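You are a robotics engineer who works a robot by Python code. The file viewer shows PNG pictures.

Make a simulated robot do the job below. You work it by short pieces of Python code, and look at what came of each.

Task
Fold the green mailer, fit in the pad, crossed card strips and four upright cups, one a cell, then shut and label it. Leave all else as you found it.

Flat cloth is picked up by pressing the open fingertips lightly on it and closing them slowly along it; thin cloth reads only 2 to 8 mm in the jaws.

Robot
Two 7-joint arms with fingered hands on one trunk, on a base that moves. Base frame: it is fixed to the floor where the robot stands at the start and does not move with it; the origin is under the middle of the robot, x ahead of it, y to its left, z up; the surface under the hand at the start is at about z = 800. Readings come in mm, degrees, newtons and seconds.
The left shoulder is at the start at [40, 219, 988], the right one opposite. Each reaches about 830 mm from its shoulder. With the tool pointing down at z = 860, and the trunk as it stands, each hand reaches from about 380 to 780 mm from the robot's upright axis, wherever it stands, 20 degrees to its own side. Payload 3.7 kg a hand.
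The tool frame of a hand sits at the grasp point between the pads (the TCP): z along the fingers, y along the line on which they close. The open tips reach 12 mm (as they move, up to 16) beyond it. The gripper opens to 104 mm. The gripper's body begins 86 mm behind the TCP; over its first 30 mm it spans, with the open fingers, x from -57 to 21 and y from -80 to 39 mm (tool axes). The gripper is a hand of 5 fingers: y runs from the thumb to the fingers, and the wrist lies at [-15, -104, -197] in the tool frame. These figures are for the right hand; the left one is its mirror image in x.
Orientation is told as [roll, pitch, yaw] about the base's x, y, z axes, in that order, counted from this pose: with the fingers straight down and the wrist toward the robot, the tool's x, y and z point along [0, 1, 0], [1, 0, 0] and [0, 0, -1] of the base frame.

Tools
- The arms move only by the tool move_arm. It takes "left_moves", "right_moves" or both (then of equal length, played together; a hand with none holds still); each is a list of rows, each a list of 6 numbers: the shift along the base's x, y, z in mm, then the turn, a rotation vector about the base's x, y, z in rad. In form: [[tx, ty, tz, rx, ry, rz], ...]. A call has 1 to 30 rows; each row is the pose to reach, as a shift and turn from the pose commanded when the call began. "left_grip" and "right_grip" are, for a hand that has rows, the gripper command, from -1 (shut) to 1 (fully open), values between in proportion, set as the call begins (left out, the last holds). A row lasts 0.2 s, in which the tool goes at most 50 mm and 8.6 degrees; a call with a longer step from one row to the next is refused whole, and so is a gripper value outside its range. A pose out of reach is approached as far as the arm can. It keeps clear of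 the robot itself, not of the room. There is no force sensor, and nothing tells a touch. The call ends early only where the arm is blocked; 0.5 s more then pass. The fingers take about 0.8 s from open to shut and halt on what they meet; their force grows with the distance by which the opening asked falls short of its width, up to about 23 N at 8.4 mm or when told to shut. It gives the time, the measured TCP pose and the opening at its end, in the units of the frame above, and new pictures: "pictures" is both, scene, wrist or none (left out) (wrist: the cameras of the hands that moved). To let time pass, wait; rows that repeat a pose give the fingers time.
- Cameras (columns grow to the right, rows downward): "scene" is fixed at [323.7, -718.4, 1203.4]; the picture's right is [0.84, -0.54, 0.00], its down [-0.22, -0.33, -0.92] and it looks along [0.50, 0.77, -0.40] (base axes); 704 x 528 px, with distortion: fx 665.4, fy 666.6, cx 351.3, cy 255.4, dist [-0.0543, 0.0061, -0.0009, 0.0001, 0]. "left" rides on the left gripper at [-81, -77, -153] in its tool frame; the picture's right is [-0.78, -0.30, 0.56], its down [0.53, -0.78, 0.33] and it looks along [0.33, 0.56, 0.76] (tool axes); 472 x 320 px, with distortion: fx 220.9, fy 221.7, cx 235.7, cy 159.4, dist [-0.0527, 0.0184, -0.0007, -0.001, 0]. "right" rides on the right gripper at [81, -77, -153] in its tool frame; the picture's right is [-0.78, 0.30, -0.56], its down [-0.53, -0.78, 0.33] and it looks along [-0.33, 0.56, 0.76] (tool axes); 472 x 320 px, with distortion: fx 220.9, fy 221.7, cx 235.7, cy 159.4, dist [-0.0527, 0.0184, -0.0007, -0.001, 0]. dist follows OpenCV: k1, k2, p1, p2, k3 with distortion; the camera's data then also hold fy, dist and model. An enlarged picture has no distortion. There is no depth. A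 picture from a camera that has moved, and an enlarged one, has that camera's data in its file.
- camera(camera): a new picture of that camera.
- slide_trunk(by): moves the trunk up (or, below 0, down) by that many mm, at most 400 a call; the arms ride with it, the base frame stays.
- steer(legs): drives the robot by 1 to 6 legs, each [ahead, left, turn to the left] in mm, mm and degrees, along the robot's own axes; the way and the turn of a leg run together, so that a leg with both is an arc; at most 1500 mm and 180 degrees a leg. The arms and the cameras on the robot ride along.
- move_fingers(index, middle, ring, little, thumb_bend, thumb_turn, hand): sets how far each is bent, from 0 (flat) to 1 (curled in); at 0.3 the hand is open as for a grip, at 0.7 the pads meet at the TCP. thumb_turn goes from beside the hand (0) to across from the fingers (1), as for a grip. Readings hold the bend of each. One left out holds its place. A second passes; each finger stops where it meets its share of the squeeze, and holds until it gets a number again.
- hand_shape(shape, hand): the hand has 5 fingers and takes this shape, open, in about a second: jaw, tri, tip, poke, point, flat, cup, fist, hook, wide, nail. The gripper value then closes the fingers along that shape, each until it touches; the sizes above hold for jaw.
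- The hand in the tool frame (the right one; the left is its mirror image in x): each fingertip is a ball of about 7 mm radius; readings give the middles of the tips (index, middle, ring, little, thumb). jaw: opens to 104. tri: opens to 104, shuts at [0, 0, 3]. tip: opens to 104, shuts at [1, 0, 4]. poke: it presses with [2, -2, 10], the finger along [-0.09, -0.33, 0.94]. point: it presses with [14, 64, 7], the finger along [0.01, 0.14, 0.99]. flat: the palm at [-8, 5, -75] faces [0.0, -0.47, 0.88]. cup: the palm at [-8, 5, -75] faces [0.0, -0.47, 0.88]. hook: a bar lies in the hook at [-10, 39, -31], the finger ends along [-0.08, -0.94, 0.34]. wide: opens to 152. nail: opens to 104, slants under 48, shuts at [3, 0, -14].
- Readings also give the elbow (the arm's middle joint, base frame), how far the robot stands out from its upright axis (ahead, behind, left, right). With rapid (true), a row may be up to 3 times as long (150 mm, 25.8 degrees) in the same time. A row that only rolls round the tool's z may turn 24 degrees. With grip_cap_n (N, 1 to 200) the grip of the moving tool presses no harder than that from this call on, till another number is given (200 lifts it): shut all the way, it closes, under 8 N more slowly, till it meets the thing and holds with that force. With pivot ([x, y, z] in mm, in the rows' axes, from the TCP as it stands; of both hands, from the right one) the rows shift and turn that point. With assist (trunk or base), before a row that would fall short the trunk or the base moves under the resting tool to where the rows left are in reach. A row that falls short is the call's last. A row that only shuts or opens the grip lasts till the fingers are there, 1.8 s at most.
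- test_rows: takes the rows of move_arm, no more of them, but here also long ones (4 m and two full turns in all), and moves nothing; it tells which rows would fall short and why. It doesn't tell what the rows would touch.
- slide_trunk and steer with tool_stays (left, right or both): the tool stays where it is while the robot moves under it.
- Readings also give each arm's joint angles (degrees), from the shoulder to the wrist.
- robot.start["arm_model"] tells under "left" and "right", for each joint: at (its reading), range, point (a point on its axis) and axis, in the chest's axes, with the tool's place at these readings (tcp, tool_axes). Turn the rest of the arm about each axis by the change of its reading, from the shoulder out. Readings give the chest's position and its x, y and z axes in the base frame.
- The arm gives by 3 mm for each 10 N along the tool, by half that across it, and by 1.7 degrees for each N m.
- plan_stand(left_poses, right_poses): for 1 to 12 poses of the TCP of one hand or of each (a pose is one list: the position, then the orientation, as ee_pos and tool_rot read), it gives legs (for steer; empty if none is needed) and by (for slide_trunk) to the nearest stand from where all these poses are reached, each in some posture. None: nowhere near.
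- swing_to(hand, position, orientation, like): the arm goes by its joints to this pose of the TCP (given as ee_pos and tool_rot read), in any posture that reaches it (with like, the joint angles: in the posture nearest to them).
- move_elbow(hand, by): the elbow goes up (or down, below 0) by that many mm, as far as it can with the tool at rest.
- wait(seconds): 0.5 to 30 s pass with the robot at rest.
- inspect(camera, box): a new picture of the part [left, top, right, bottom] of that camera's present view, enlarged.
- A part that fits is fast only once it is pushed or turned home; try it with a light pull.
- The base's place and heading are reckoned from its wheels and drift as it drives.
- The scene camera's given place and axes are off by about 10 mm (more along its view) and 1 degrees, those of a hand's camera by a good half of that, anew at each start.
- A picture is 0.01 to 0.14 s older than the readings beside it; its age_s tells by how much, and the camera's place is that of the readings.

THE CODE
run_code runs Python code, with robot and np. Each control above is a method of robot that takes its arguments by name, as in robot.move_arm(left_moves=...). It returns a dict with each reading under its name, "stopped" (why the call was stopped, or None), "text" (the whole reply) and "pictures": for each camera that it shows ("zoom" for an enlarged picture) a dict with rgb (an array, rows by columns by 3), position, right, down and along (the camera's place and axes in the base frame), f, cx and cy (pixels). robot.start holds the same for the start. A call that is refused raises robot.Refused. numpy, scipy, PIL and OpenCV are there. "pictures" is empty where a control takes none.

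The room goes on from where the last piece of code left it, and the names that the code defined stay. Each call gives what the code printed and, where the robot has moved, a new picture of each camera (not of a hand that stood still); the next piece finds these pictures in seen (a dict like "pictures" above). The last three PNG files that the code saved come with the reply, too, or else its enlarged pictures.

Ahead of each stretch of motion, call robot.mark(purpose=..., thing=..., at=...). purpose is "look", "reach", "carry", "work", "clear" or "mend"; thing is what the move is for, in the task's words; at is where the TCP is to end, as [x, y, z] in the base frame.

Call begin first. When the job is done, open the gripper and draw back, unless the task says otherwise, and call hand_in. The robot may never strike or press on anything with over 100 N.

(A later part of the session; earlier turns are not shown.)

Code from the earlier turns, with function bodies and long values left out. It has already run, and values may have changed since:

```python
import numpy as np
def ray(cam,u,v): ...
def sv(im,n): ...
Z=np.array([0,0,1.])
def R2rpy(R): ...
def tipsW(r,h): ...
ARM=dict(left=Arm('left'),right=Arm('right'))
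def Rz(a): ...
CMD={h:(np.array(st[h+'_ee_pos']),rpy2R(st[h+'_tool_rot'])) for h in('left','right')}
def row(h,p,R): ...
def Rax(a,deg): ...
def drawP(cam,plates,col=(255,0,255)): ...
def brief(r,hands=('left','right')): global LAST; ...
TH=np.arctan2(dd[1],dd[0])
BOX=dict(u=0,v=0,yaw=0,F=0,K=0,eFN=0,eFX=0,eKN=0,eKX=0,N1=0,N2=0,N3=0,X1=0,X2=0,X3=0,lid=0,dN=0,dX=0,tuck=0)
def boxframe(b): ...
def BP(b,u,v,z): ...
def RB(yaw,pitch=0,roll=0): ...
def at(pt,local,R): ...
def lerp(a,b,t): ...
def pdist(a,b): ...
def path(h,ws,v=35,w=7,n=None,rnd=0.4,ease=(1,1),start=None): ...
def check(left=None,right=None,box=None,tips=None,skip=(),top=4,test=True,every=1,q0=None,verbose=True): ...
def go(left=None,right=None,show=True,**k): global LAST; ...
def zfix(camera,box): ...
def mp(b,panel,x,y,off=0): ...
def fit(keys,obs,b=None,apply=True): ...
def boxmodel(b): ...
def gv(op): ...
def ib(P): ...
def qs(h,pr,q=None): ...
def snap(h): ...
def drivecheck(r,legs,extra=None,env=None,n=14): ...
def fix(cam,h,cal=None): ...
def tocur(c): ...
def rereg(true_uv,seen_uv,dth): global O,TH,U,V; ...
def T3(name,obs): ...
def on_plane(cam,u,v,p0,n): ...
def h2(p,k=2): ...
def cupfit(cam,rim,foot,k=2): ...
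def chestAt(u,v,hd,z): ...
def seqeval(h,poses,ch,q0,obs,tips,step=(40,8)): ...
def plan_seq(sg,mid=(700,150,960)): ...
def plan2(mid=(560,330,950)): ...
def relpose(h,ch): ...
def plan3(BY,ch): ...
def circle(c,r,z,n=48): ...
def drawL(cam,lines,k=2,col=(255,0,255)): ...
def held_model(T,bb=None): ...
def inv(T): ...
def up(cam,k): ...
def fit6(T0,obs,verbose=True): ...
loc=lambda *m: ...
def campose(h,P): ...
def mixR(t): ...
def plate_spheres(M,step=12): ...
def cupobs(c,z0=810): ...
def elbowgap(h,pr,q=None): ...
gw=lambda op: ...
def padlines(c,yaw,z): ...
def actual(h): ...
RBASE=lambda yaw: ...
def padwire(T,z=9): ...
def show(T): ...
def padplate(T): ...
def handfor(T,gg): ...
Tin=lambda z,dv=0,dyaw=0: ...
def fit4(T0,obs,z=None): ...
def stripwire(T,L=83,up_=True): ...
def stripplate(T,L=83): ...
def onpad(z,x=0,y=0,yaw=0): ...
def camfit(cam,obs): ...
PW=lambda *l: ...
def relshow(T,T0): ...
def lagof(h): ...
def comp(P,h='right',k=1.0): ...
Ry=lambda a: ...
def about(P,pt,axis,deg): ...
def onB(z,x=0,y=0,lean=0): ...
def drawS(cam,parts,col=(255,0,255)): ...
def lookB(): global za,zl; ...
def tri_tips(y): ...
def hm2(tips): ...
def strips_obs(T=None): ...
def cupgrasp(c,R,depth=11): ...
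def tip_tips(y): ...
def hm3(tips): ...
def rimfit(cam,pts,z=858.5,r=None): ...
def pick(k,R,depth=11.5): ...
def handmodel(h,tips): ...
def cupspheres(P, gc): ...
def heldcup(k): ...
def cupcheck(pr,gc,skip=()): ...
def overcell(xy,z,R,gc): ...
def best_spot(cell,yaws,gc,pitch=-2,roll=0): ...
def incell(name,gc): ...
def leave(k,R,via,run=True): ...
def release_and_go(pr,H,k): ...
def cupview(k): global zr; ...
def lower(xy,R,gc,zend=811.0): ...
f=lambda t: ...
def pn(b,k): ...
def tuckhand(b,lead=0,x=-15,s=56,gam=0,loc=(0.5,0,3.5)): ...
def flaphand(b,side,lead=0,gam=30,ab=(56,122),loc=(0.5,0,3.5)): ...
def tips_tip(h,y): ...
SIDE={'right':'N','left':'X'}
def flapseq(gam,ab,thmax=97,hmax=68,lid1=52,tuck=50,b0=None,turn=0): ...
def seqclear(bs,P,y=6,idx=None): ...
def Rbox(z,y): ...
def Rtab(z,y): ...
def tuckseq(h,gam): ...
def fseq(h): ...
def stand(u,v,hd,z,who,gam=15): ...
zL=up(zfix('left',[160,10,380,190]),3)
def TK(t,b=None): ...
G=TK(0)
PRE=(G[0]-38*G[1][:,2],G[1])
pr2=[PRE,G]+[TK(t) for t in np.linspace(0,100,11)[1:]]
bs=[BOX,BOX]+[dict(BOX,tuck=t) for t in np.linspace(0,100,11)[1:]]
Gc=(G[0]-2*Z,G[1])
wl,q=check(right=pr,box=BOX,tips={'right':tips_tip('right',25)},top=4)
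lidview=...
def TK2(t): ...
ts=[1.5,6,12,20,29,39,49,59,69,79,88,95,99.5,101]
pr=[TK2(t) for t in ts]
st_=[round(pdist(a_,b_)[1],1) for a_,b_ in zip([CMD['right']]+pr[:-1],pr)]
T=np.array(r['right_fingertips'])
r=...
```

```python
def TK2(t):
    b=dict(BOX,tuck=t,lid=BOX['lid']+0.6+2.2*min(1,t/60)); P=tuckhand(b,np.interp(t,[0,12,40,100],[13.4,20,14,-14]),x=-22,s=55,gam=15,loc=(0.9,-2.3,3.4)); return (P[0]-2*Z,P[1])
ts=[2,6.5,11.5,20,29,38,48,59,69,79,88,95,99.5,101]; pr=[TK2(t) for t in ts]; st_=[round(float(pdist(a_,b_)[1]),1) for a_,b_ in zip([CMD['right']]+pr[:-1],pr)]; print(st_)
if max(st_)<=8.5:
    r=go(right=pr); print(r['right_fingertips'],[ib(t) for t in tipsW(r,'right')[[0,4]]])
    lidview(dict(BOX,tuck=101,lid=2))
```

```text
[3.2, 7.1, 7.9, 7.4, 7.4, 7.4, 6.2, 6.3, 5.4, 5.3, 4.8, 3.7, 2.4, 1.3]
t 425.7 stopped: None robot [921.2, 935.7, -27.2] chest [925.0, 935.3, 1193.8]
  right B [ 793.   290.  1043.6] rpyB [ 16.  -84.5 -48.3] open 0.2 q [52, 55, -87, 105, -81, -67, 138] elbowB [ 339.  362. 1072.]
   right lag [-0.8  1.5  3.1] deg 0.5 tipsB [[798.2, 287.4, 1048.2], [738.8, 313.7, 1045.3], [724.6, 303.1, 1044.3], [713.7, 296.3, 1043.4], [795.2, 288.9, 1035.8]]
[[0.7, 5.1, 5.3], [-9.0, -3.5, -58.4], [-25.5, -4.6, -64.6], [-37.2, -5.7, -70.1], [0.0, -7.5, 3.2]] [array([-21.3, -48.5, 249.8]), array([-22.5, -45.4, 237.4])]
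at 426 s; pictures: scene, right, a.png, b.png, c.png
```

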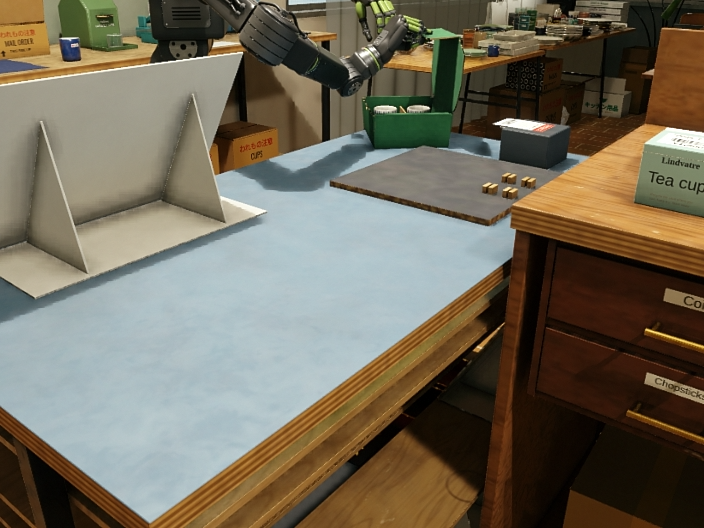

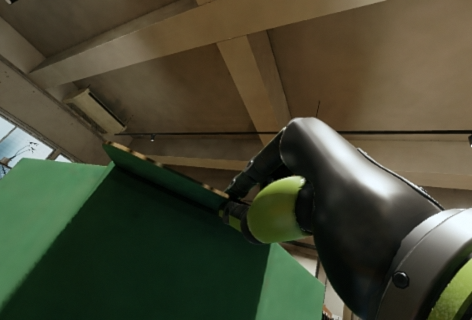

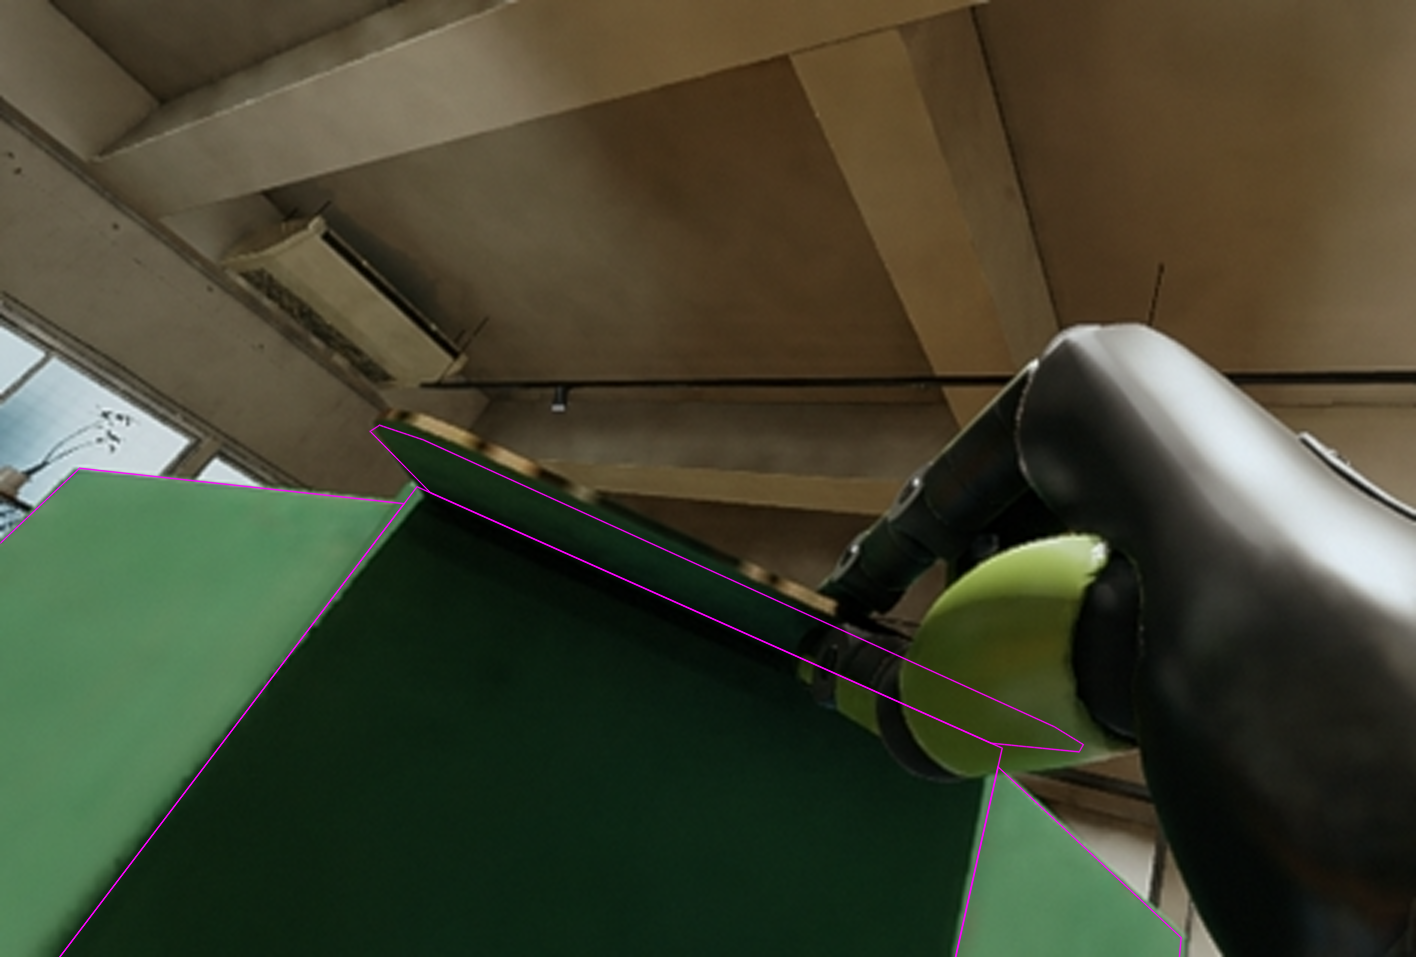

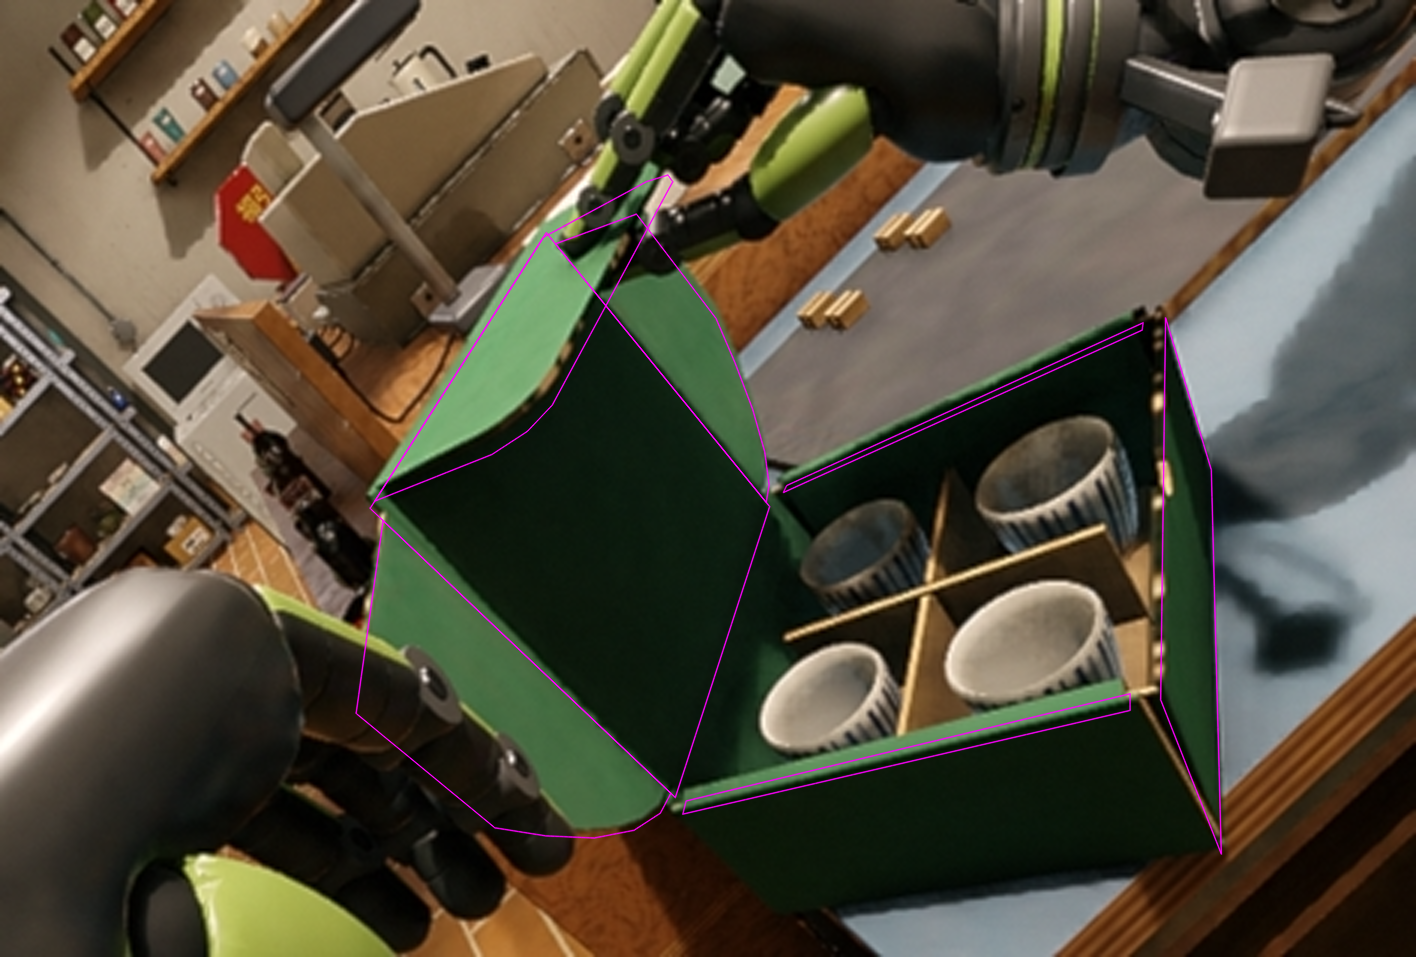

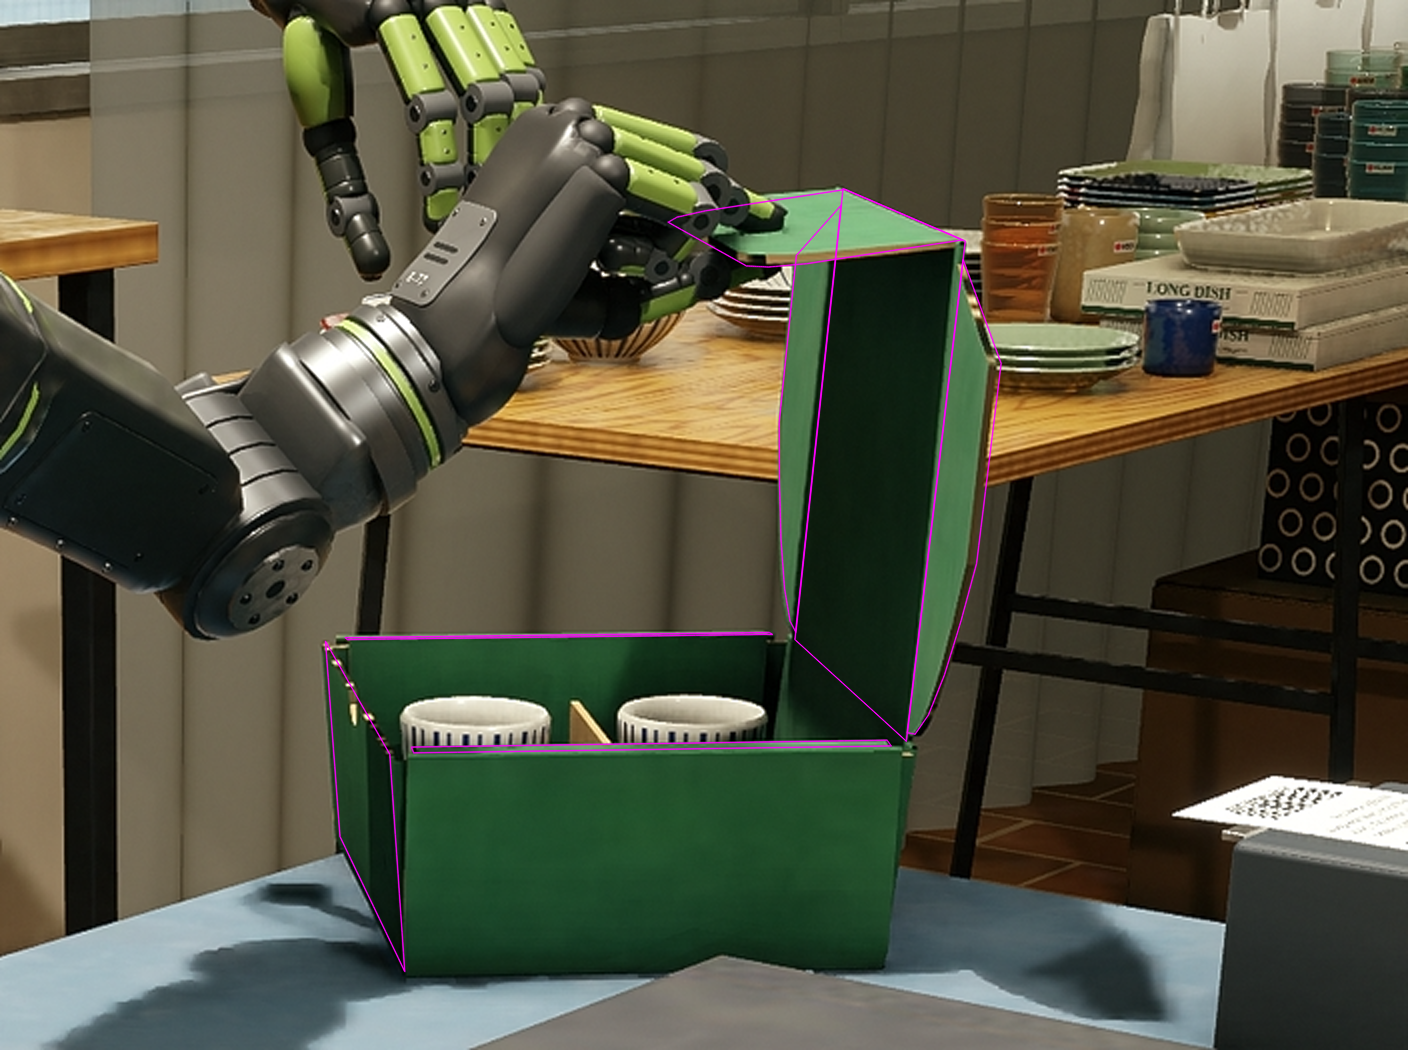

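```python
B0=dict(BOX,tuck=49,lid=0.3,dN=0,dX=0)
AB=(55,118); GAM=32
def flaprows(b0,ths,lids,hmax=64,thmax=97,turn=13,ab=AB,locs=None):
    bs=[];P={'left':[],'right':[]}; locs=locs or {h:(0.5,0,3.5) for h in ARM}
    for t in ths:
        b=dict(b0,dN=t,dX=t); bs.append(b); ld=np.interp(t,[0,12,35,thmax],[12,17,12,hmax-thmax])
        for h in ARM: P[h].append(flaphand(b,SIDE[h],ld,GAM,ab,locs[h]))
    k=len(bs)-1
    for l in lids:
        b=dict(bs[k],lid=l); bs.append(b); t=(l-b0['lid'])/(lids[-1]-b0['lid'])
        for h in ARM:
            o,df,dl,n=pn(b,'d'+SIDE[h]); lc=np.array(locs[h])*[1 if h=='right' else -1,1,1]
            P[h].append(at(o+ab[0]*df+ab[1]*dl,lc,Rax(-boxframe(b)[1],turn*t)@P[h][k][1]))
    return bs,P
ths=[0,2,6.5,12,20,28,36,46,57,68,79,89,95,97]; lids=[4,11,19,27,35,43,50,53]
bs,PF=flaprows(B0,ths,lids); seqclear(bs,PF,idx=[0,6,13,17,19,20,21])
pre=lambda P,d=36:(P[0]-d*P[1][:,2],P[1])
c=CMD['right']; ya=boxframe(BOX)[2]; xa=boxframe(BOX)[1]
GR,GL=PF['right'][0],PF['left'][0]
wr=[(c[0]+14*ya+12*Z,c[1]),(BP(BOX,-45,0,268),lerp(c,GR,0.12)[1]),(BP(BOX,-160,-25,255),lerp(c,GR,0.62)[1]),pre(GR,52),pre(GR,25),GR]
prR=path('right',wr,v=30,w=7.5); n=len(prR)
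prL=path('left',[pre(GL,70),pre(GL,30),GL],n=n)
wl,q=check(left=prL,right=prR,box=B0,tips={h:tips_tip(h,24) for h in ARM},top=8)
qs('right',prR[::2]); print(elbowgap('right',prR)); print(); qs('right',PF['right'][::2]+PF['right'][-1:],q['right']); print(elbowgap('right',PF['right'],q['right'])); qs('left',prL[::3]); qs('left',PF['left'][::2]+PF['left'][-1:],q['left'])
```

```text
0 0 0 [(17.1, 'l:middle', 'dX'), (17.1, 'r:middle', 'dN'), (25.6, 'l:ring', 'dX'), (25.6, 'r:ring', 'dN')] (285.5, 'thumb_tip', 'thumb_tip')
6 36 0 [(17.1, 'l:middle', 'dX'), (17.1, 'r:middle', 'dN'), (25.7, 'l:ring', 'dX'), (25.7, 'r:ring', 'dN')] (241.5, 'cam', 'cam')
13 97 0 [(21.7, 'l:middle', 'dX'), (21.7, 'r:middle', 'dN'), (32.8, 'l:ring', 'dX'), (32.8, 'r:ring', 'dN')] (57.9, 'wrist', 'wrist')
17 97 27 [(17.5, 'l:middle', 'dX'), (17.5, 'r:middle', 'dN'), (31.6, 'l:ring', 'dX'), (31.6, 'r:ring', 'dN')] (57.9, 'wrist', 'wrist')
19 97 43 [(16.5, 'l:middle', 'dX'), (16.5, 'r:middle', 'dN'), (27.3, 'l:thumb', 'tuck'), (27.3, 'r:thumb', 'tuck')] (57.9, 'wrist', 'wrist')
20 97 50 [(16.6, 'l:middle', 'dX'), (16.6, 'r:middle', 'dN'), (19.4, 'l:thumb', 'tuck'), (19.4, 'r:thumb', 'tuck')] (57.9, 'wrist', 'wrist')
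21 97 53 [(16.0, 'l:thumb', 'tuck'), (16.0, 'r:thumb', 'tuck'), (16.7, 'l:middle', 'dX'), (16.7, 'r:middle', 'dN')] (57.9, 'wrist', 'wrist')
16 rows; closest: [(12.9, 'l:index_tip', 'dX', 14), (13.2, 'r:index_tip', 'dN', 14), (14.6, 'l:thumb_tip', 'dX', 15), (14.6, 'r:thumb_tip', 'dN', 15), (15.3, 'l:index', 'dX', 14), (15.4, 'r:index', 'dN', 14), (17.1, 'l:middle', 'dX', 15), (17.1, 'r:middle', 'dN', 15)]
  arm: [(67.2, 'r:fore', 'F', 0), (67.3, 'r:wrist', 'F', 0), (86.9, 'r:upper', 'stand', 3)]
   left q [87, 28, -104, 83, 47, -19, 121] elbow [1014.  846. 1177.]
   right q [103, 59, -131, 71, 4, 27, 162] elbow [ 344.  337. 1221.]
   ['every row is in reach']
[52, 57, -87, 108, -79, -67, 136] [-24.2 -33.4 251.5] 392.0 0
[53, 68, -85, 121, -66, -59, 140] [-53.6  -5.7 265.3] 337.0 0
[56, 77, -83, 122, -55, -46, 149] [-89.5  -9.7 263. ] 332.0 0
[60, 83, -81, 118, -45, -28, 158] [-125.6  -18.   258.7] 350.0 0
[67, 84, -82, 109, -27, -8, 154] [-156.   -32.2  252.3] 389.0 0
[103, 78, -119, 94, -21, 8, 165] [-176.7  -56.4  242.4] 444.0 0
[103, 68, -123, 75, -13, 27, 170] [-190.6  -86.1  229.5] 509.0 0
[99, 61, -123, 70, -8, 28, 170] [-162.7 -100.9  204.1] 522.0 0
[(115, 1076), (96, 1095), (88, 1114), (87, 1131), (91, 1146), (98, 1158), (106, 1168), (110, 1173), (110, 1176), (118, 1192), (133, 1212), (148, 1224), (164, 1230), (175, 1227), (176, 1222), (176, 1220)]

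[103, 59, -131, 71, 4, 27, 162] [-154.2 -102.2  198.5] 521.0 0
[109, 62, -136, 83, 2, 11, 168] [-153.7  -95.5  199. ] 484.0 0
[118, 64, -145, 98, 9, -13, 168] [-150.3  -82.3  200.1] 430.0 0
[117, 64, -141, 109, 14, -35, 168] [-142.7  -68.3  201.3] 387.0 0
[114, 63, -137, 115, 16, -48, 170] [-127.9  -54.4  202.4] 361.0 0
[104, 61, -125, 119, 18, -62, 170] [-108.2  -46.3  203.1] 345.0 0
[96, 58, -115, 120, 19, -72, 170] [-92.7 -45.4 203.2] 342.0 0
[92, 59, -112, 121, 16, -75, 170] [-90.7 -37.8 200. ] 335.0 0
[75, 63, -100, 126, 4, -79, 170] [-90.7  -8.7 182.1] 311.0 0
[54, 64, -86, 128, -10, -81, 170] [-90.7  16.2 155.5] 303.0 0
[34, 61, -73, 126, -24, -79, 170] [-90.7  32.  125.3] 313.0 0
[30, 61, -70, 125, -27, -78, 170] [-90.7  34.2 118.8] 317.0 0
[(176, 1220), (174, 1224), (173, 1233), (180, 1245), (182, 1251), (179, 1249), (182, 1251), (180, 1248), (177, 1242), (174, 1234), (171, 1224), (171, 1213), (172, 1206), (173, 1204), (162, 1193), (142, 1173), (123, 1150), (108, 1126), (98, 1102), (89, 1079), (84, 1058), (82, 1048)]
[124, 44, -145, 107, 24, 14, 78] [278.9  36.7 218.6] 396.0 0
[119, 42, -140, 102, 35, 11, 87] [262.8   5.4 222.9] 416.0 0
[113, 40, -134, 98, 45, 5, 95] [246.7 -25.9 227.2] 432.0 0
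[107, 38, -126, 94, 54, -2, 103] [230.1 -57.3 231.2] 447.0 0
[97, 36, -112, 89, 58, -14, 113] [207.7 -89.6 231.4] 464.0 0
[87, 28, -103, 83, 47, -20, 120] [ 154.2 -102.2  198.5] 485.0 0
[87, 28, -104, 83, 47, -19, 121] [ 154.2 -102.2  198.5] 485.0 0
[80, 29, -92, 90, 32, -37, 131] [153.7 -95.5 199. ] 461.0 0
[76, 25, -88, 97, 20, -59, 144] [150.3 -82.3 200.1] 436.0 0
[75, 18, -88, 98, 16, -78, 153] [142.7 -68.3 201.3] 429.0 0
[74, 13, -88, 98, 14, -88, 157] [127.9 -54.4 202.4] 431.0 0
[74, 6, -88, 94, 14, -96, 160] [108.2 -46.3 203.1] 446.0 0
[74, 0, -88, 89, 14, -100, 162] [ 92.7 -45.4 203.2] 465.0 0
[73, 0, -89, 89, 12, -102, 163] [ 90.7 -37.8 200. ] 462.0 0
[70, 0, -93, 94, 7, -106, 169] [ 90.7  -8.7 182.1] 444.0 0
[63, 0, -95, 96, -4, -108, 170] [ 90.7  16.2 155.5] 437.0 0
[55, 0, -96, 95, -16, -108, 170] [ 90.7  32.  125.3] 443.0 0
[53, 0, -96, 94, -18, -107, 170] [ 90.7  34.2 118.8] 446.0 0
at 426 s; pictures: scene
```

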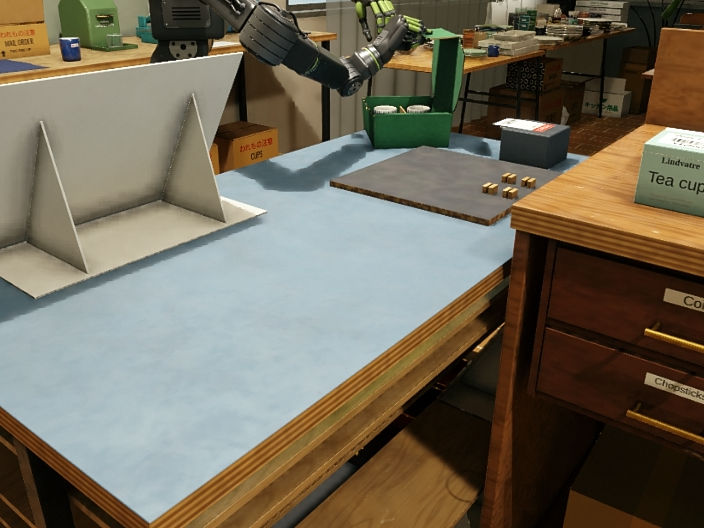

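```python
GAM=40
bs,PF=flaprows(B0,ths,lids,turn=19); seqclear(bs,PF,idx=[0,13,19,20,21])
GR,GL=PF['right'][0],PF['left'][0]
print(R2rpy(Rz(-np.degrees(TH))@GR[1]).round(0))
wr=[(c[0]+14*ya+14*Z,RB(-48,-74,17)),(BP(BOX,-48,2,275),RB(-48,-52,22)),(BP(BOX,-150,-30,268),RB(-50,-18,38)),pre(GR,54),pre(GR,25),GR]
prR=path('right',wr,v=30,w=7.5); n=len(prR)
prL=path('left',[pre(GL,70),pre(GL,30),GL],n=n)
wl,q=check(left=prL,right=prR,box=B0,tips={h:tips_tip(h,24) for h in ARM},top=8)
qs('right',prR[::2]); print(elbowgap('right',prR)); print(); qs('right',PF['right'],q['right']); print(elbowgap('right',PF['right'],q['right'])); qs('left',PF['left'][::3],q['left'])
```

```text
0 0 0 [(15.0, 'l:middle', 'dX'), (15.0, 'r:middle', 'dN'), (25.9, 'l:ring', 'dX'), (25.9, 'r:ring', 'dN')] (285.5, 'thumb_tip', 'thumb_tip')
13 97 0 [(19.6, 'l:middle', 'dX'), (19.6, 'r:middle', 'dN'), (32.5, 'l:ring', 'dX'), (32.5, 'r:ring', 'dN')] (40.0, 'cam', 'cam')
19 97 43 [(16.1, 'l:middle', 'dX'), (16.1, 'r:middle', 'dN'), (22.6, 'l:thumb', 'tuck'), (22.6, 'r:thumb', 'tuck')] (40.0, 'cam', 'cam')
20 97 50 [(15.9, 'l:thumb', 'tuck'), (15.9, 'r:thumb', 'tuck'), (16.2, 'l:middle', 'dX'), (16.2, 'r:middle', 'dN')] (40.0, 'cam', 'cam')
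21 97 53 [(13.0, 'l:thumb', 'tuck'), (13.0, 'r:thumb', 'tuck'), (16.2, 'l:middle', 'dX'), (16.2, 'r:middle', 'dN')] (40.0, 'cam', 'cam')
[ 49.   5. -59.]
16 rows; closest: [(13.2, 'l:index_tip', 'dX', 14), (13.3, 'r:index_tip', 'dN', 14), (14.6, 'l:thumb_tip', 'dX', 15), (14.6, 'r:thumb_tip', 'dN', 15), (15.0, 'l:middle', 'dX', 15), (15.0, 'r:middle', 'dN', 15), (15.4, 'l:index', 'dX', 14), (15.5, 'r:index', 'dN', 14)]
  arm: [(240.9, 'l:index', 'r:cam', 0), (242.9, 'l:index_tip', 'r:cam', 0), (263.8, 'l:index', 'r:thumb_tip', 2)]
   left q [101, 22, -121, 82, 55, -17, 125] elbow [1000.  819. 1240.]
   right q [99, 61, -119, 73, 149, -27, 8] elbow [ 338.  338. 1213.]
   ['every row is in reach']
[52, 57, -86, 108, -76, -64, 136] [-23.7 -39.7 247.2] 389.0 0
[57, 67, -84, 122, -55, -53, 128] [-32.6 -18.9 262.9] 332.0 0
[64, 76, -83, 127, -31, -40, 122] [-53.4  -4.7 272.1] 307.0 0
[75, 81, -86, 122, -1, -22, 110] [-89.2 -10.9 272.2] 333.0 0
[122, 79, -133, 109, 65, -9, 61] [-128.9  -24.8  268.6] 386.0 0
[113, 75, -123, 93, 129, -20, 10] [-162.7  -49.9  257.8] 448.0 0
[105, 66, -119, 75, 144, -31, 7] [-186.4  -86.7  238.2] 508.0 0
[100, 61, -118, 72, 148, -28, 8] [-161.6 -101.2  205.6] 516.0 0
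[(114, 1079), (102, 1097), (94, 1117), (92, 1137), (96, 1154), (103, 1168), (110, 1178), (117, 1188), (135, 1212), (148, 1228), (145, 1224), (150, 1225), (158, 1223), (164, 1218), (166, 1214), (166, 1212)]

[99, 61, -119, 73, 149, -27, 8] [-153.9 -102.3  198.9] 515.0 0
[103, 61, -123, 76, 146, -22, 13] [-153.9 -100.3  199.1] 504.0 0
[113, 61, -138, 84, 139, -12, 28] [-153.4  -95.6  199.5] 481.0 0
[119, 60, -144, 92, 71, -9, 101] [-152.4  -90.1  199.9] 454.0 0
[108, 67, -125, 98, 51, -24, 117] [-150.1  -82.5  200.5] 430.0 0
[104, 68, -120, 104, 40, -34, 130] [-146.8  -75.2  201.1] 409.0 0
[103, 68, -118, 108, 34, -43, 139] [-142.5  -68.5  201.7] 392.0 0
[102, 67, -117, 111, 32, -48, 143] [-136.1  -61.2  202.3] 380.0 0
[102, 66, -116, 114, 30, -54, 147] [-127.8  -54.6  202.8] 368.0 0
[101, 64, -116, 116, 29, -60, 152] [-118.3  -49.6  203.2] 359.0 0
[101, 61, -115, 117, 29, -66, 156] [-108.   -46.6  203.5] 353.0 0
[100, 58, -115, 117, 30, -71, 159] [-98.4 -45.5 203.6] 351.0 0
[100, 56, -114, 117, 30, -74, 161] [-92.5 -45.7 203.6] 352.0 0
[100, 56, -114, 117, 30, -75, 161] [-90.6 -45.8 203.6] 352.0 0
[99, 56, -115, 119, 27, -75, 164] [-90.6 -38.  200.4] 343.0 0
[97, 58, -116, 123, 21, -77, 168] [-90.6 -23.8 193. ] 327.0 0
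[90, 60, -113, 126, 14, -80, 170] [-90.6  -8.8 182.5] 314.0 0
[79, 61, -106, 128, 5, -83, 170] [-90.6   4.6 170. ] 305.0 0
[67, 62, -99, 129, -4, -84, 170] [-90.6  16.1 155.8] 302.0 0
[55, 62, -91, 128, -13, -84, 170] [-90.6  25.5 140.1] 304.0 0
[44, 61, -84, 126, -21, -84, 170] [-90.6  32.  125.4] 312.0 0
[40, 61, -81, 125, -24, -83, 170] [-90.6  34.2 118.9] 316.0 0
[(166, 1212), (169, 1220), (187, 1246), (196, 1260), (157, 1225), (149, 1217), (149, 1215), (150, 1214), (153, 1215), (159, 1215), (168, 1217), (179, 1218), (187, 1218), (190, 1218), (184, 1215), (174, 1207), (156, 1187), (132, 1157), (113, 1127), (101, 1099), (93, 1074), (90, 1063)]
[101, 22, -121, 82, 55, -17, 125] [ 153.9 -102.3  198.9] 488.0 0
[92, 23, -105, 92, 36, -48, 142] [152.4 -90.1 199.9] 454.0 0
[91, 15, -104, 95, 34, -74, 158] [142.5 -68.5 201.7] 441.0 0
[91, 7, -102, 93, 36, -87, 165] [118.3 -49.6 203.2] 449.0 0
[90, -2, -101, 85, 38, -94, 169] [ 92.5 -45.7 203.6] 477.0 0
[83, -2, -98, 90, 28, -101, 170] [ 90.6 -23.8 193. ] 461.0 0
[68, -1, -97, 95, 4, -110, 170] [ 90.6  16.1 155.8] 441.0 0
[57, -1, -99, 93, -13, -110, 170] [ 90.6  34.2 118.9] 450.0 0
at 426 s; pictures: scene
```

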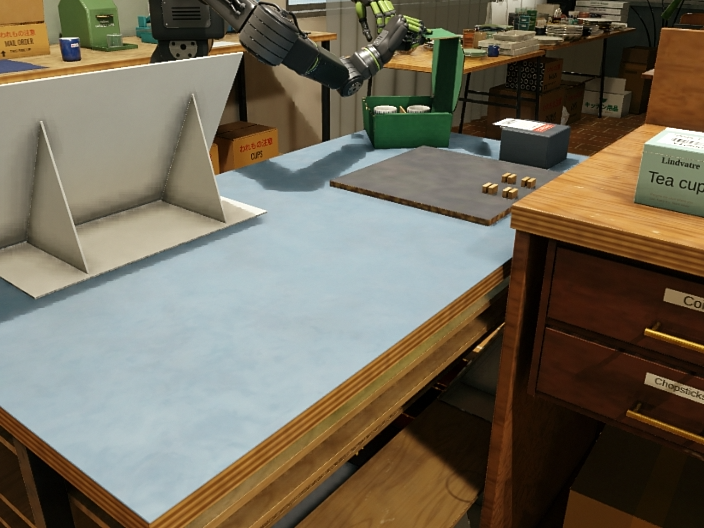

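```python
GAM=37
bs,PF=flaprows(B0,ths,lids,turn=18)
GR,GL=[(PF[h][0][0]-1.5*Z,PF[h][0][1]) for h in('right','left')]
robot.mark(purpose='reach',thing='mailer dust flaps',at=GL[0].tolist())
r=robot.hand_shape(shape='tip',hand='left'); brief(r,['left']); print(r['left_fingertips'])
wr=[(c[0]+14*ya+14*Z,RB(-48,-74,17)),(BP(BOX,-48,2,275),RB(-48,-52,22)),(BP(BOX,-150,-30,268),RB(-50,-18,38)),pre(GR,56),pre(GR,25),GR]
prR=path('right',wr,v=28,w=7.3); n=len(prR)
prL=path('left',[pre(GL,70),pre(GL,30),GL],n=n)
wl,q=check(left=prL,right=prR,box=B0,tips={h:tips_tip(h,26) for h in ARM},top=3)
if wl[0][0]>8:
    robot.mark(purpose='reach',thing='mailer dust flaps',at=GR[0].tolist())
    r=go(left=prL,right=prR,left_grip=gv(38),right_grip=gv(38))
    for h in ARM: print(h,[ib(t) for t in tipsW(r,h)[[0,4]]])
    lidview(B0,rb=[0,0,472,320],lb=[0,0,472,320])
```

```text
t 426.6 stopped: None robot [921.2, 935.7, -27.2] chest [925.1, 935.4, 1193.8]
  left B [ 960.4  558.3 1017.2] rpyB [ 1.000e-01 -2.180e+01 -1.078e+02] open 96.8 q [126, 44, -146, 108, 23, 14, 76] elbowB [1009.  969. 1317.]
[[0.2, 57.0, 3.2], [8.5, -3.5, -46.1], [26.6, -6.9, -53.2], [36.1, -8.7, -56.5], [0.0, -59.6, 1.7]]
17 rows; closest: [(15.3, 'l:index_tip', 'dX', 15), (15.5, 'r:index_tip', 'dN', 15), (15.8, 'l:middle', 'dX', 16)]
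  arm: [(240.0, 'l:index', 'r:cam', 0), (241.8, 'l:index_tip', 'r:cam', 0), (263.0, 'l:index', 'r:thumb_tip', 2)]
   left q [95, 25, -114, 82, 51, -19, 124] elbow [1008.  830. 1214.]
   right q [94, 62, -113, 72, 150, -27, 6] elbow [ 333.  338. 1198.]
   ['every row is in reach']
t 433.4 stopped: None robot [921.2, 935.7, -27.2] chest [925.2, 933.6, 1195.1]
  left B [963.5 364.9 998.2] rpyB [-51.8   4.6 -35.6] open 39.2 q [96, 25, -114, 82, 52, -19, 122] elbowB [1005.  833. 1217.]
  right B [735.6 155.3 993.9] rpyB [ 51.9   4.8 -59.5] open 37.7 q [87, 63, -102, 73, 139, -29, 13] elbowB [ 322.  339. 1182.]
   left lag [-0.  -2.   2.5] deg 0.4 tipsB [[982.6, 347.9, 993.7], [986.3, 400.4, 1020.8], [992.2, 416.1, 1013.2], [999.9, 427.2, 1008.4], [939.6, 378.4, 999.5]]
   right lag [-1.5 -2.6 -1.8] deg 0.3 tipsB [[750.9, 134.9, 989.5], [697.6, 135.6, 1015.6], [681.9, 130.4, 1009.0], [670.1, 125.3, 1004.4], [724.1, 179.9, 994.3]]
left [array([ 155.2, -129.1,  195.3]), array([144.3, -77.6, 201.1])]
right [array([-159.5, -128.5,  191.1]), array([-148.6,  -77.3,  195.9])]
at 433 s; pictures: scene, right, left, a.png, b.png, c.png
```

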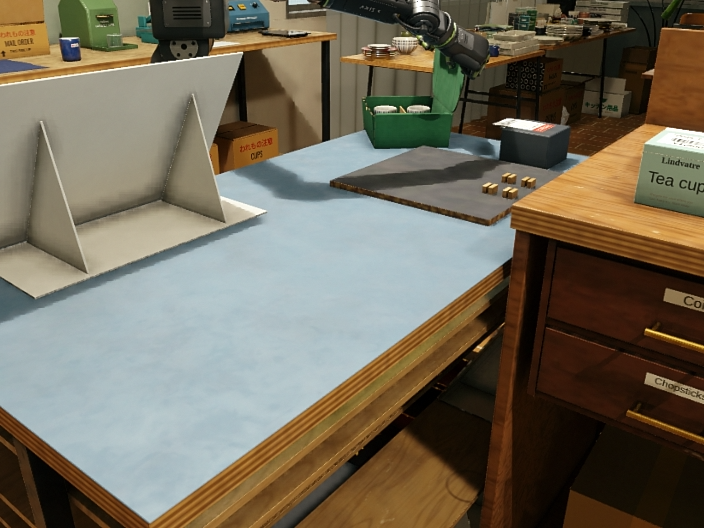

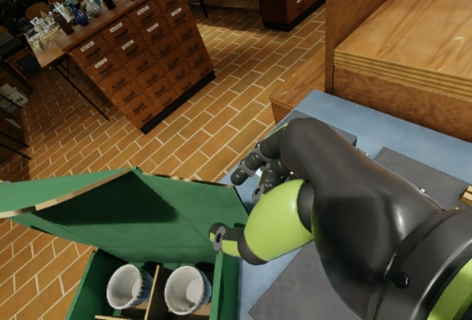

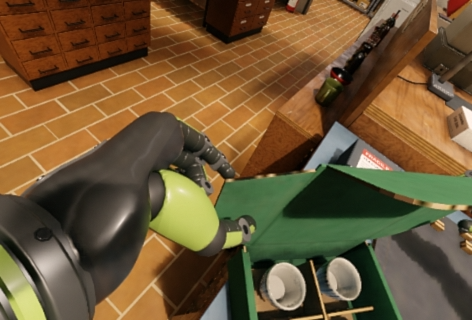

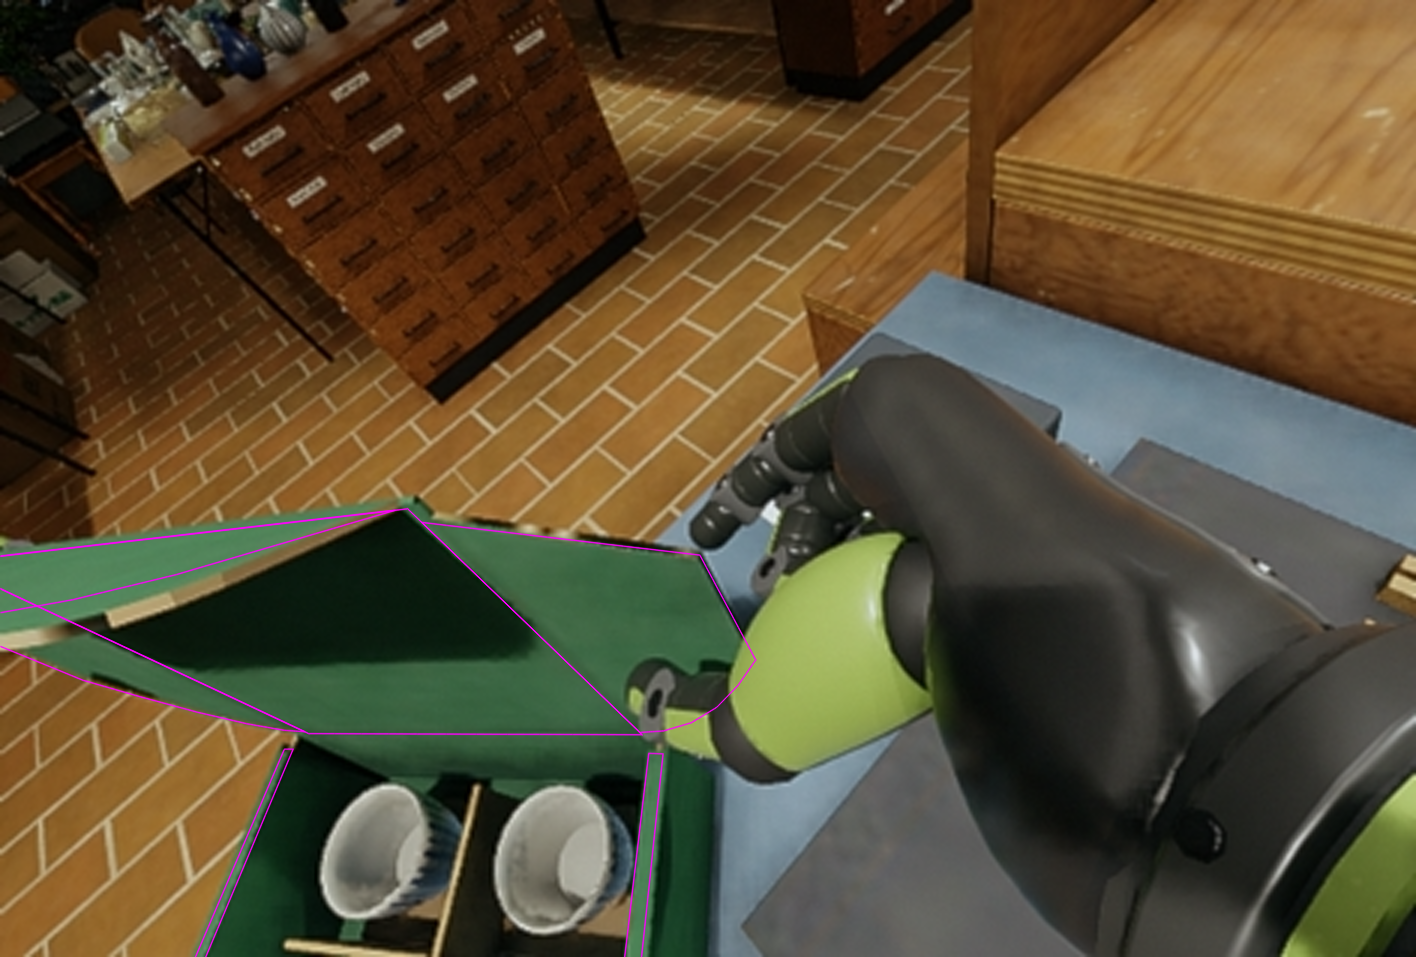

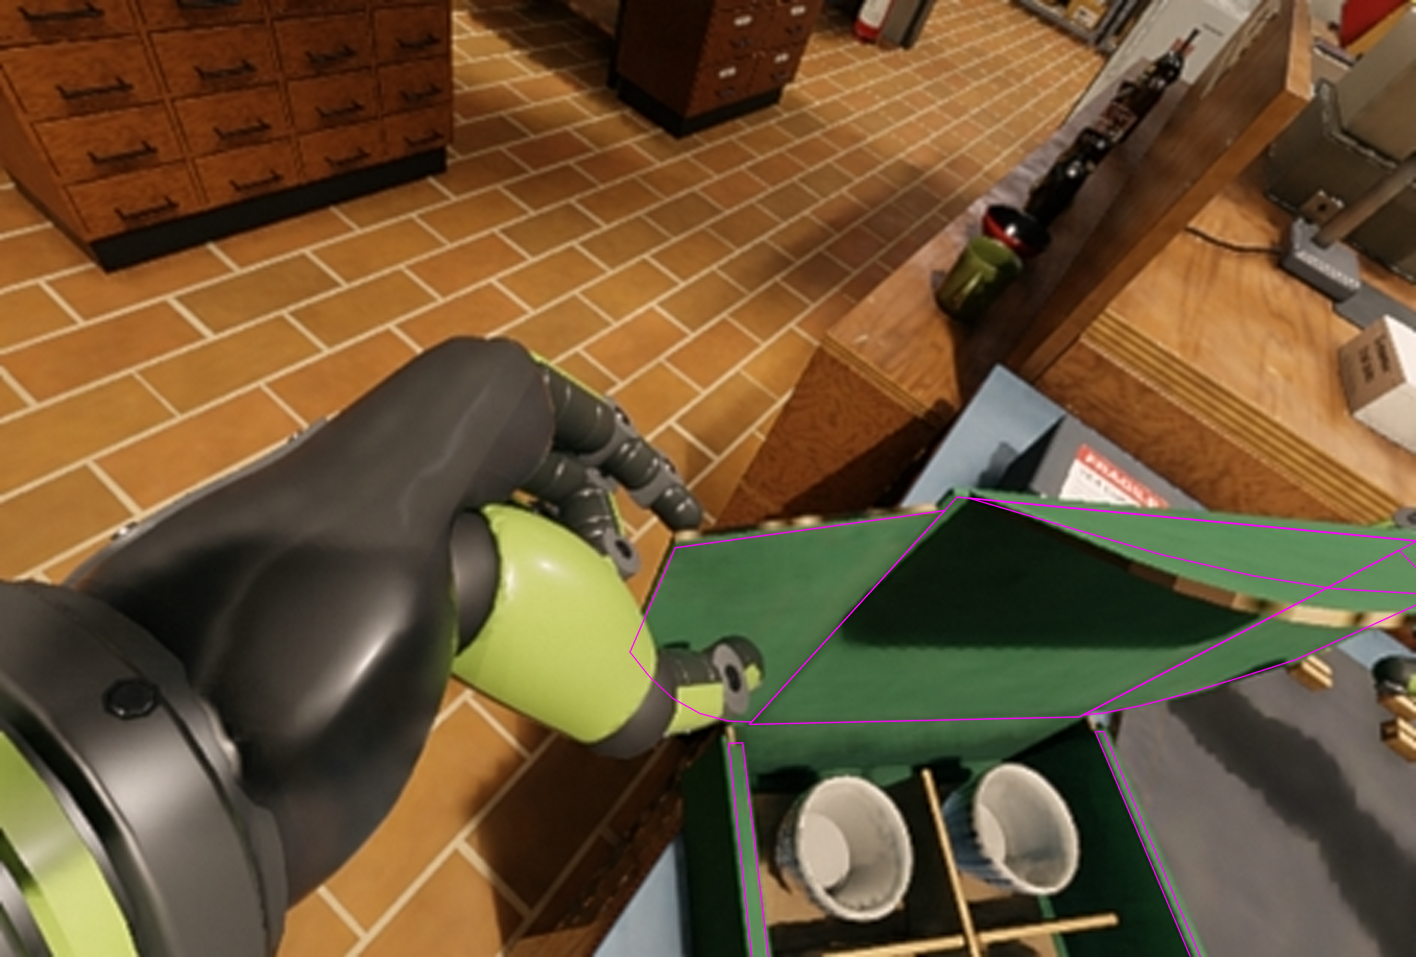

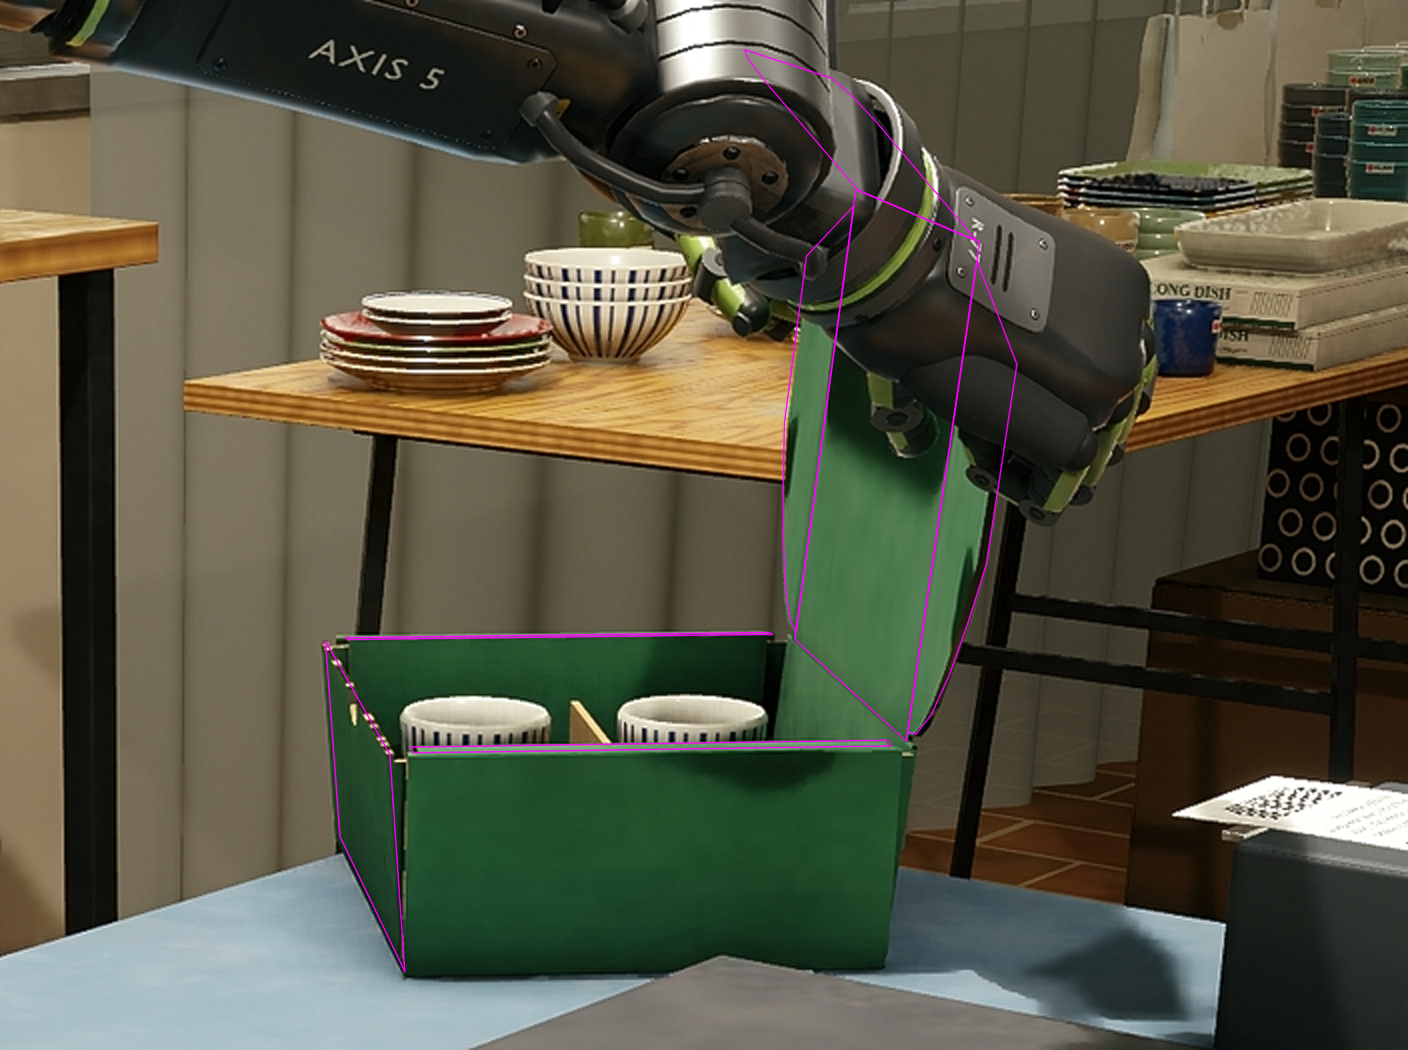

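```python
BOX.update(B0)
fit(['lid','tuck'],[(zR,1,(412,503),('lid',-96,170)),(zR,1,(700,553),('dN',69.5,138.5)),(zR,1,(108,620),('tuck',-92,54)),(zL,1,(958,495),('lid',96,170)),(zL,1,(676,539),('dX',69.5,138.5)),(zL,1,(1232,600),('tuck',92,54))])
for cam_,uv,m in [(zR,(700,553),('dN',69.5,138.5)),(zL,(676,539),('dX',69.5,138.5))]:
    o,e1,e2,n=pn(BOX,m[0]); d=ray(cam_,*uv); p=np.array(cam_['position']); P=mp(BOX,*m); x=p+d*((P-p)@d)/(d@d); print(m[0],'offset in box axes',ib(x)-ib(P))
B0=dict(BOX); bs,PF=flaprows(B0,ths,lids,turn=24); seqclear(bs,PF,idx=[13,19,20,21])
t=robot.test_rows(left_moves=[row('left',*x) for x in PF['left']],right_moves=[row('right',*x) for x in PF['right']])['text']; print(t[:500])
qs('right',PF['right'][:8]); 
for h in ARM: print([round(float(pdist(a_,b_)[1]),1) for a_,b_ in zip(PF[h][:-1],PF[h][1:])])
```

```text
{'lid': 2.1, 'tuck': 48.1} res mm [ 6.5  4.2  9.1  4.9  5.9 10.8]
dN offset in box axes [-0.8 -3.7  1.8]
dX offset in box axes [ 0.4 -5.1  2.9]
13 97 2 [(20.5, 'l:middle', 'dX'), (20.5, 'r:middle', 'dN'), (32.7, 'l:ring', 'dX'), (32.7, 'r:ring', 'dN')] (48.1, 'cam', 'cam')
19 97 43 [(16.4, 'l:middle', 'dX'), (16.4, 'r:middle', 'dN'), (30.0, 'l:ring', 'dX'), (30.0, 'r:ring', 'dN')] (48.1, 'cam', 'cam')
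20 97 50 [(16.2, 'l:middle', 'dX'), (16.2, 'r:middle', 'dN'), (19.0, 'l:little', 'X2'), (19.0, 'r:little', 'N2')] (48.1, 'cam', 'cam')
21 97 53 [(12.8, 'l:little', 'X1'), (12.8, 'r:little', 'N1'), (12.9, 'l:little', 'X2'), (12.9, 'r:little', 'N2')] (48.1, 'cam', 'cam')
every row is in reach
left fingertips at the last pose, as now bent (base frame): [[1347.0, 651.0, 921.0], [1292.0, 674.0, 923.0], [1284.0, 684.0, 910.0], [1279.0, 692.0, 900.0], [1305.0, 621.0, 912.0]]
right fingertips at the last pose, as now bent (base frame): [[1236.0, 455.0, 920.0], [1188.0, 491.0, 922.0], [1174.0, 493.0, 909.0], [1165.0, 494.0, 901.0], [1240.0, 508.0, 912.0]]
[86, 64, -101, 75, 140, -27, 11] [-154.   -98.5  199. ] 510.0 0
[89, 66, -105, 78, 136, -23, 17] [-154.   -96.5  199.1] 499.0 0
[100, 67, -120, 86, 123, -13, 37] [-153.5  -91.8  199.3] 474.0 0
[116, 62, -145, 92, 162, 3, 10] [-152.5  -86.3  199.6] 447.0 4
[116, 64, -145, 97, 162, 11, 11] [-150.2  -78.6  200. ] 423.0 8
[114, 65, -145, 102, 162, 21, 12] [-146.9  -71.3  200.4] 401.0 12
[113, 66, -145, 107, 162, 31, 13] [-142.6  -64.6  200.7] 383.0 15
[112, 66, -145, 110, 162, 37, 13] [-136.2  -57.3  201.1] 370.0 16
[2.8, 6.4, 7.8, 6.3, 6.3, 5.8, 2.7, 3.0, 3.0, 3.0, 2.7, 1.6, 0.5, 0.9, 3.3, 3.8, 3.8, 3.8, 3.8, 3.3, 1.4]
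[2.8, 6.4, 7.8, 6.3, 6.3, 5.8, 2.7, 3.0, 3.0, 3.0, 2.7, 1.6, 0.5, 0.9, 3.3, 3.8, 3.8, 3.8, 3.8, 3.3, 1.4]
at 433 s; pictures: scene
```

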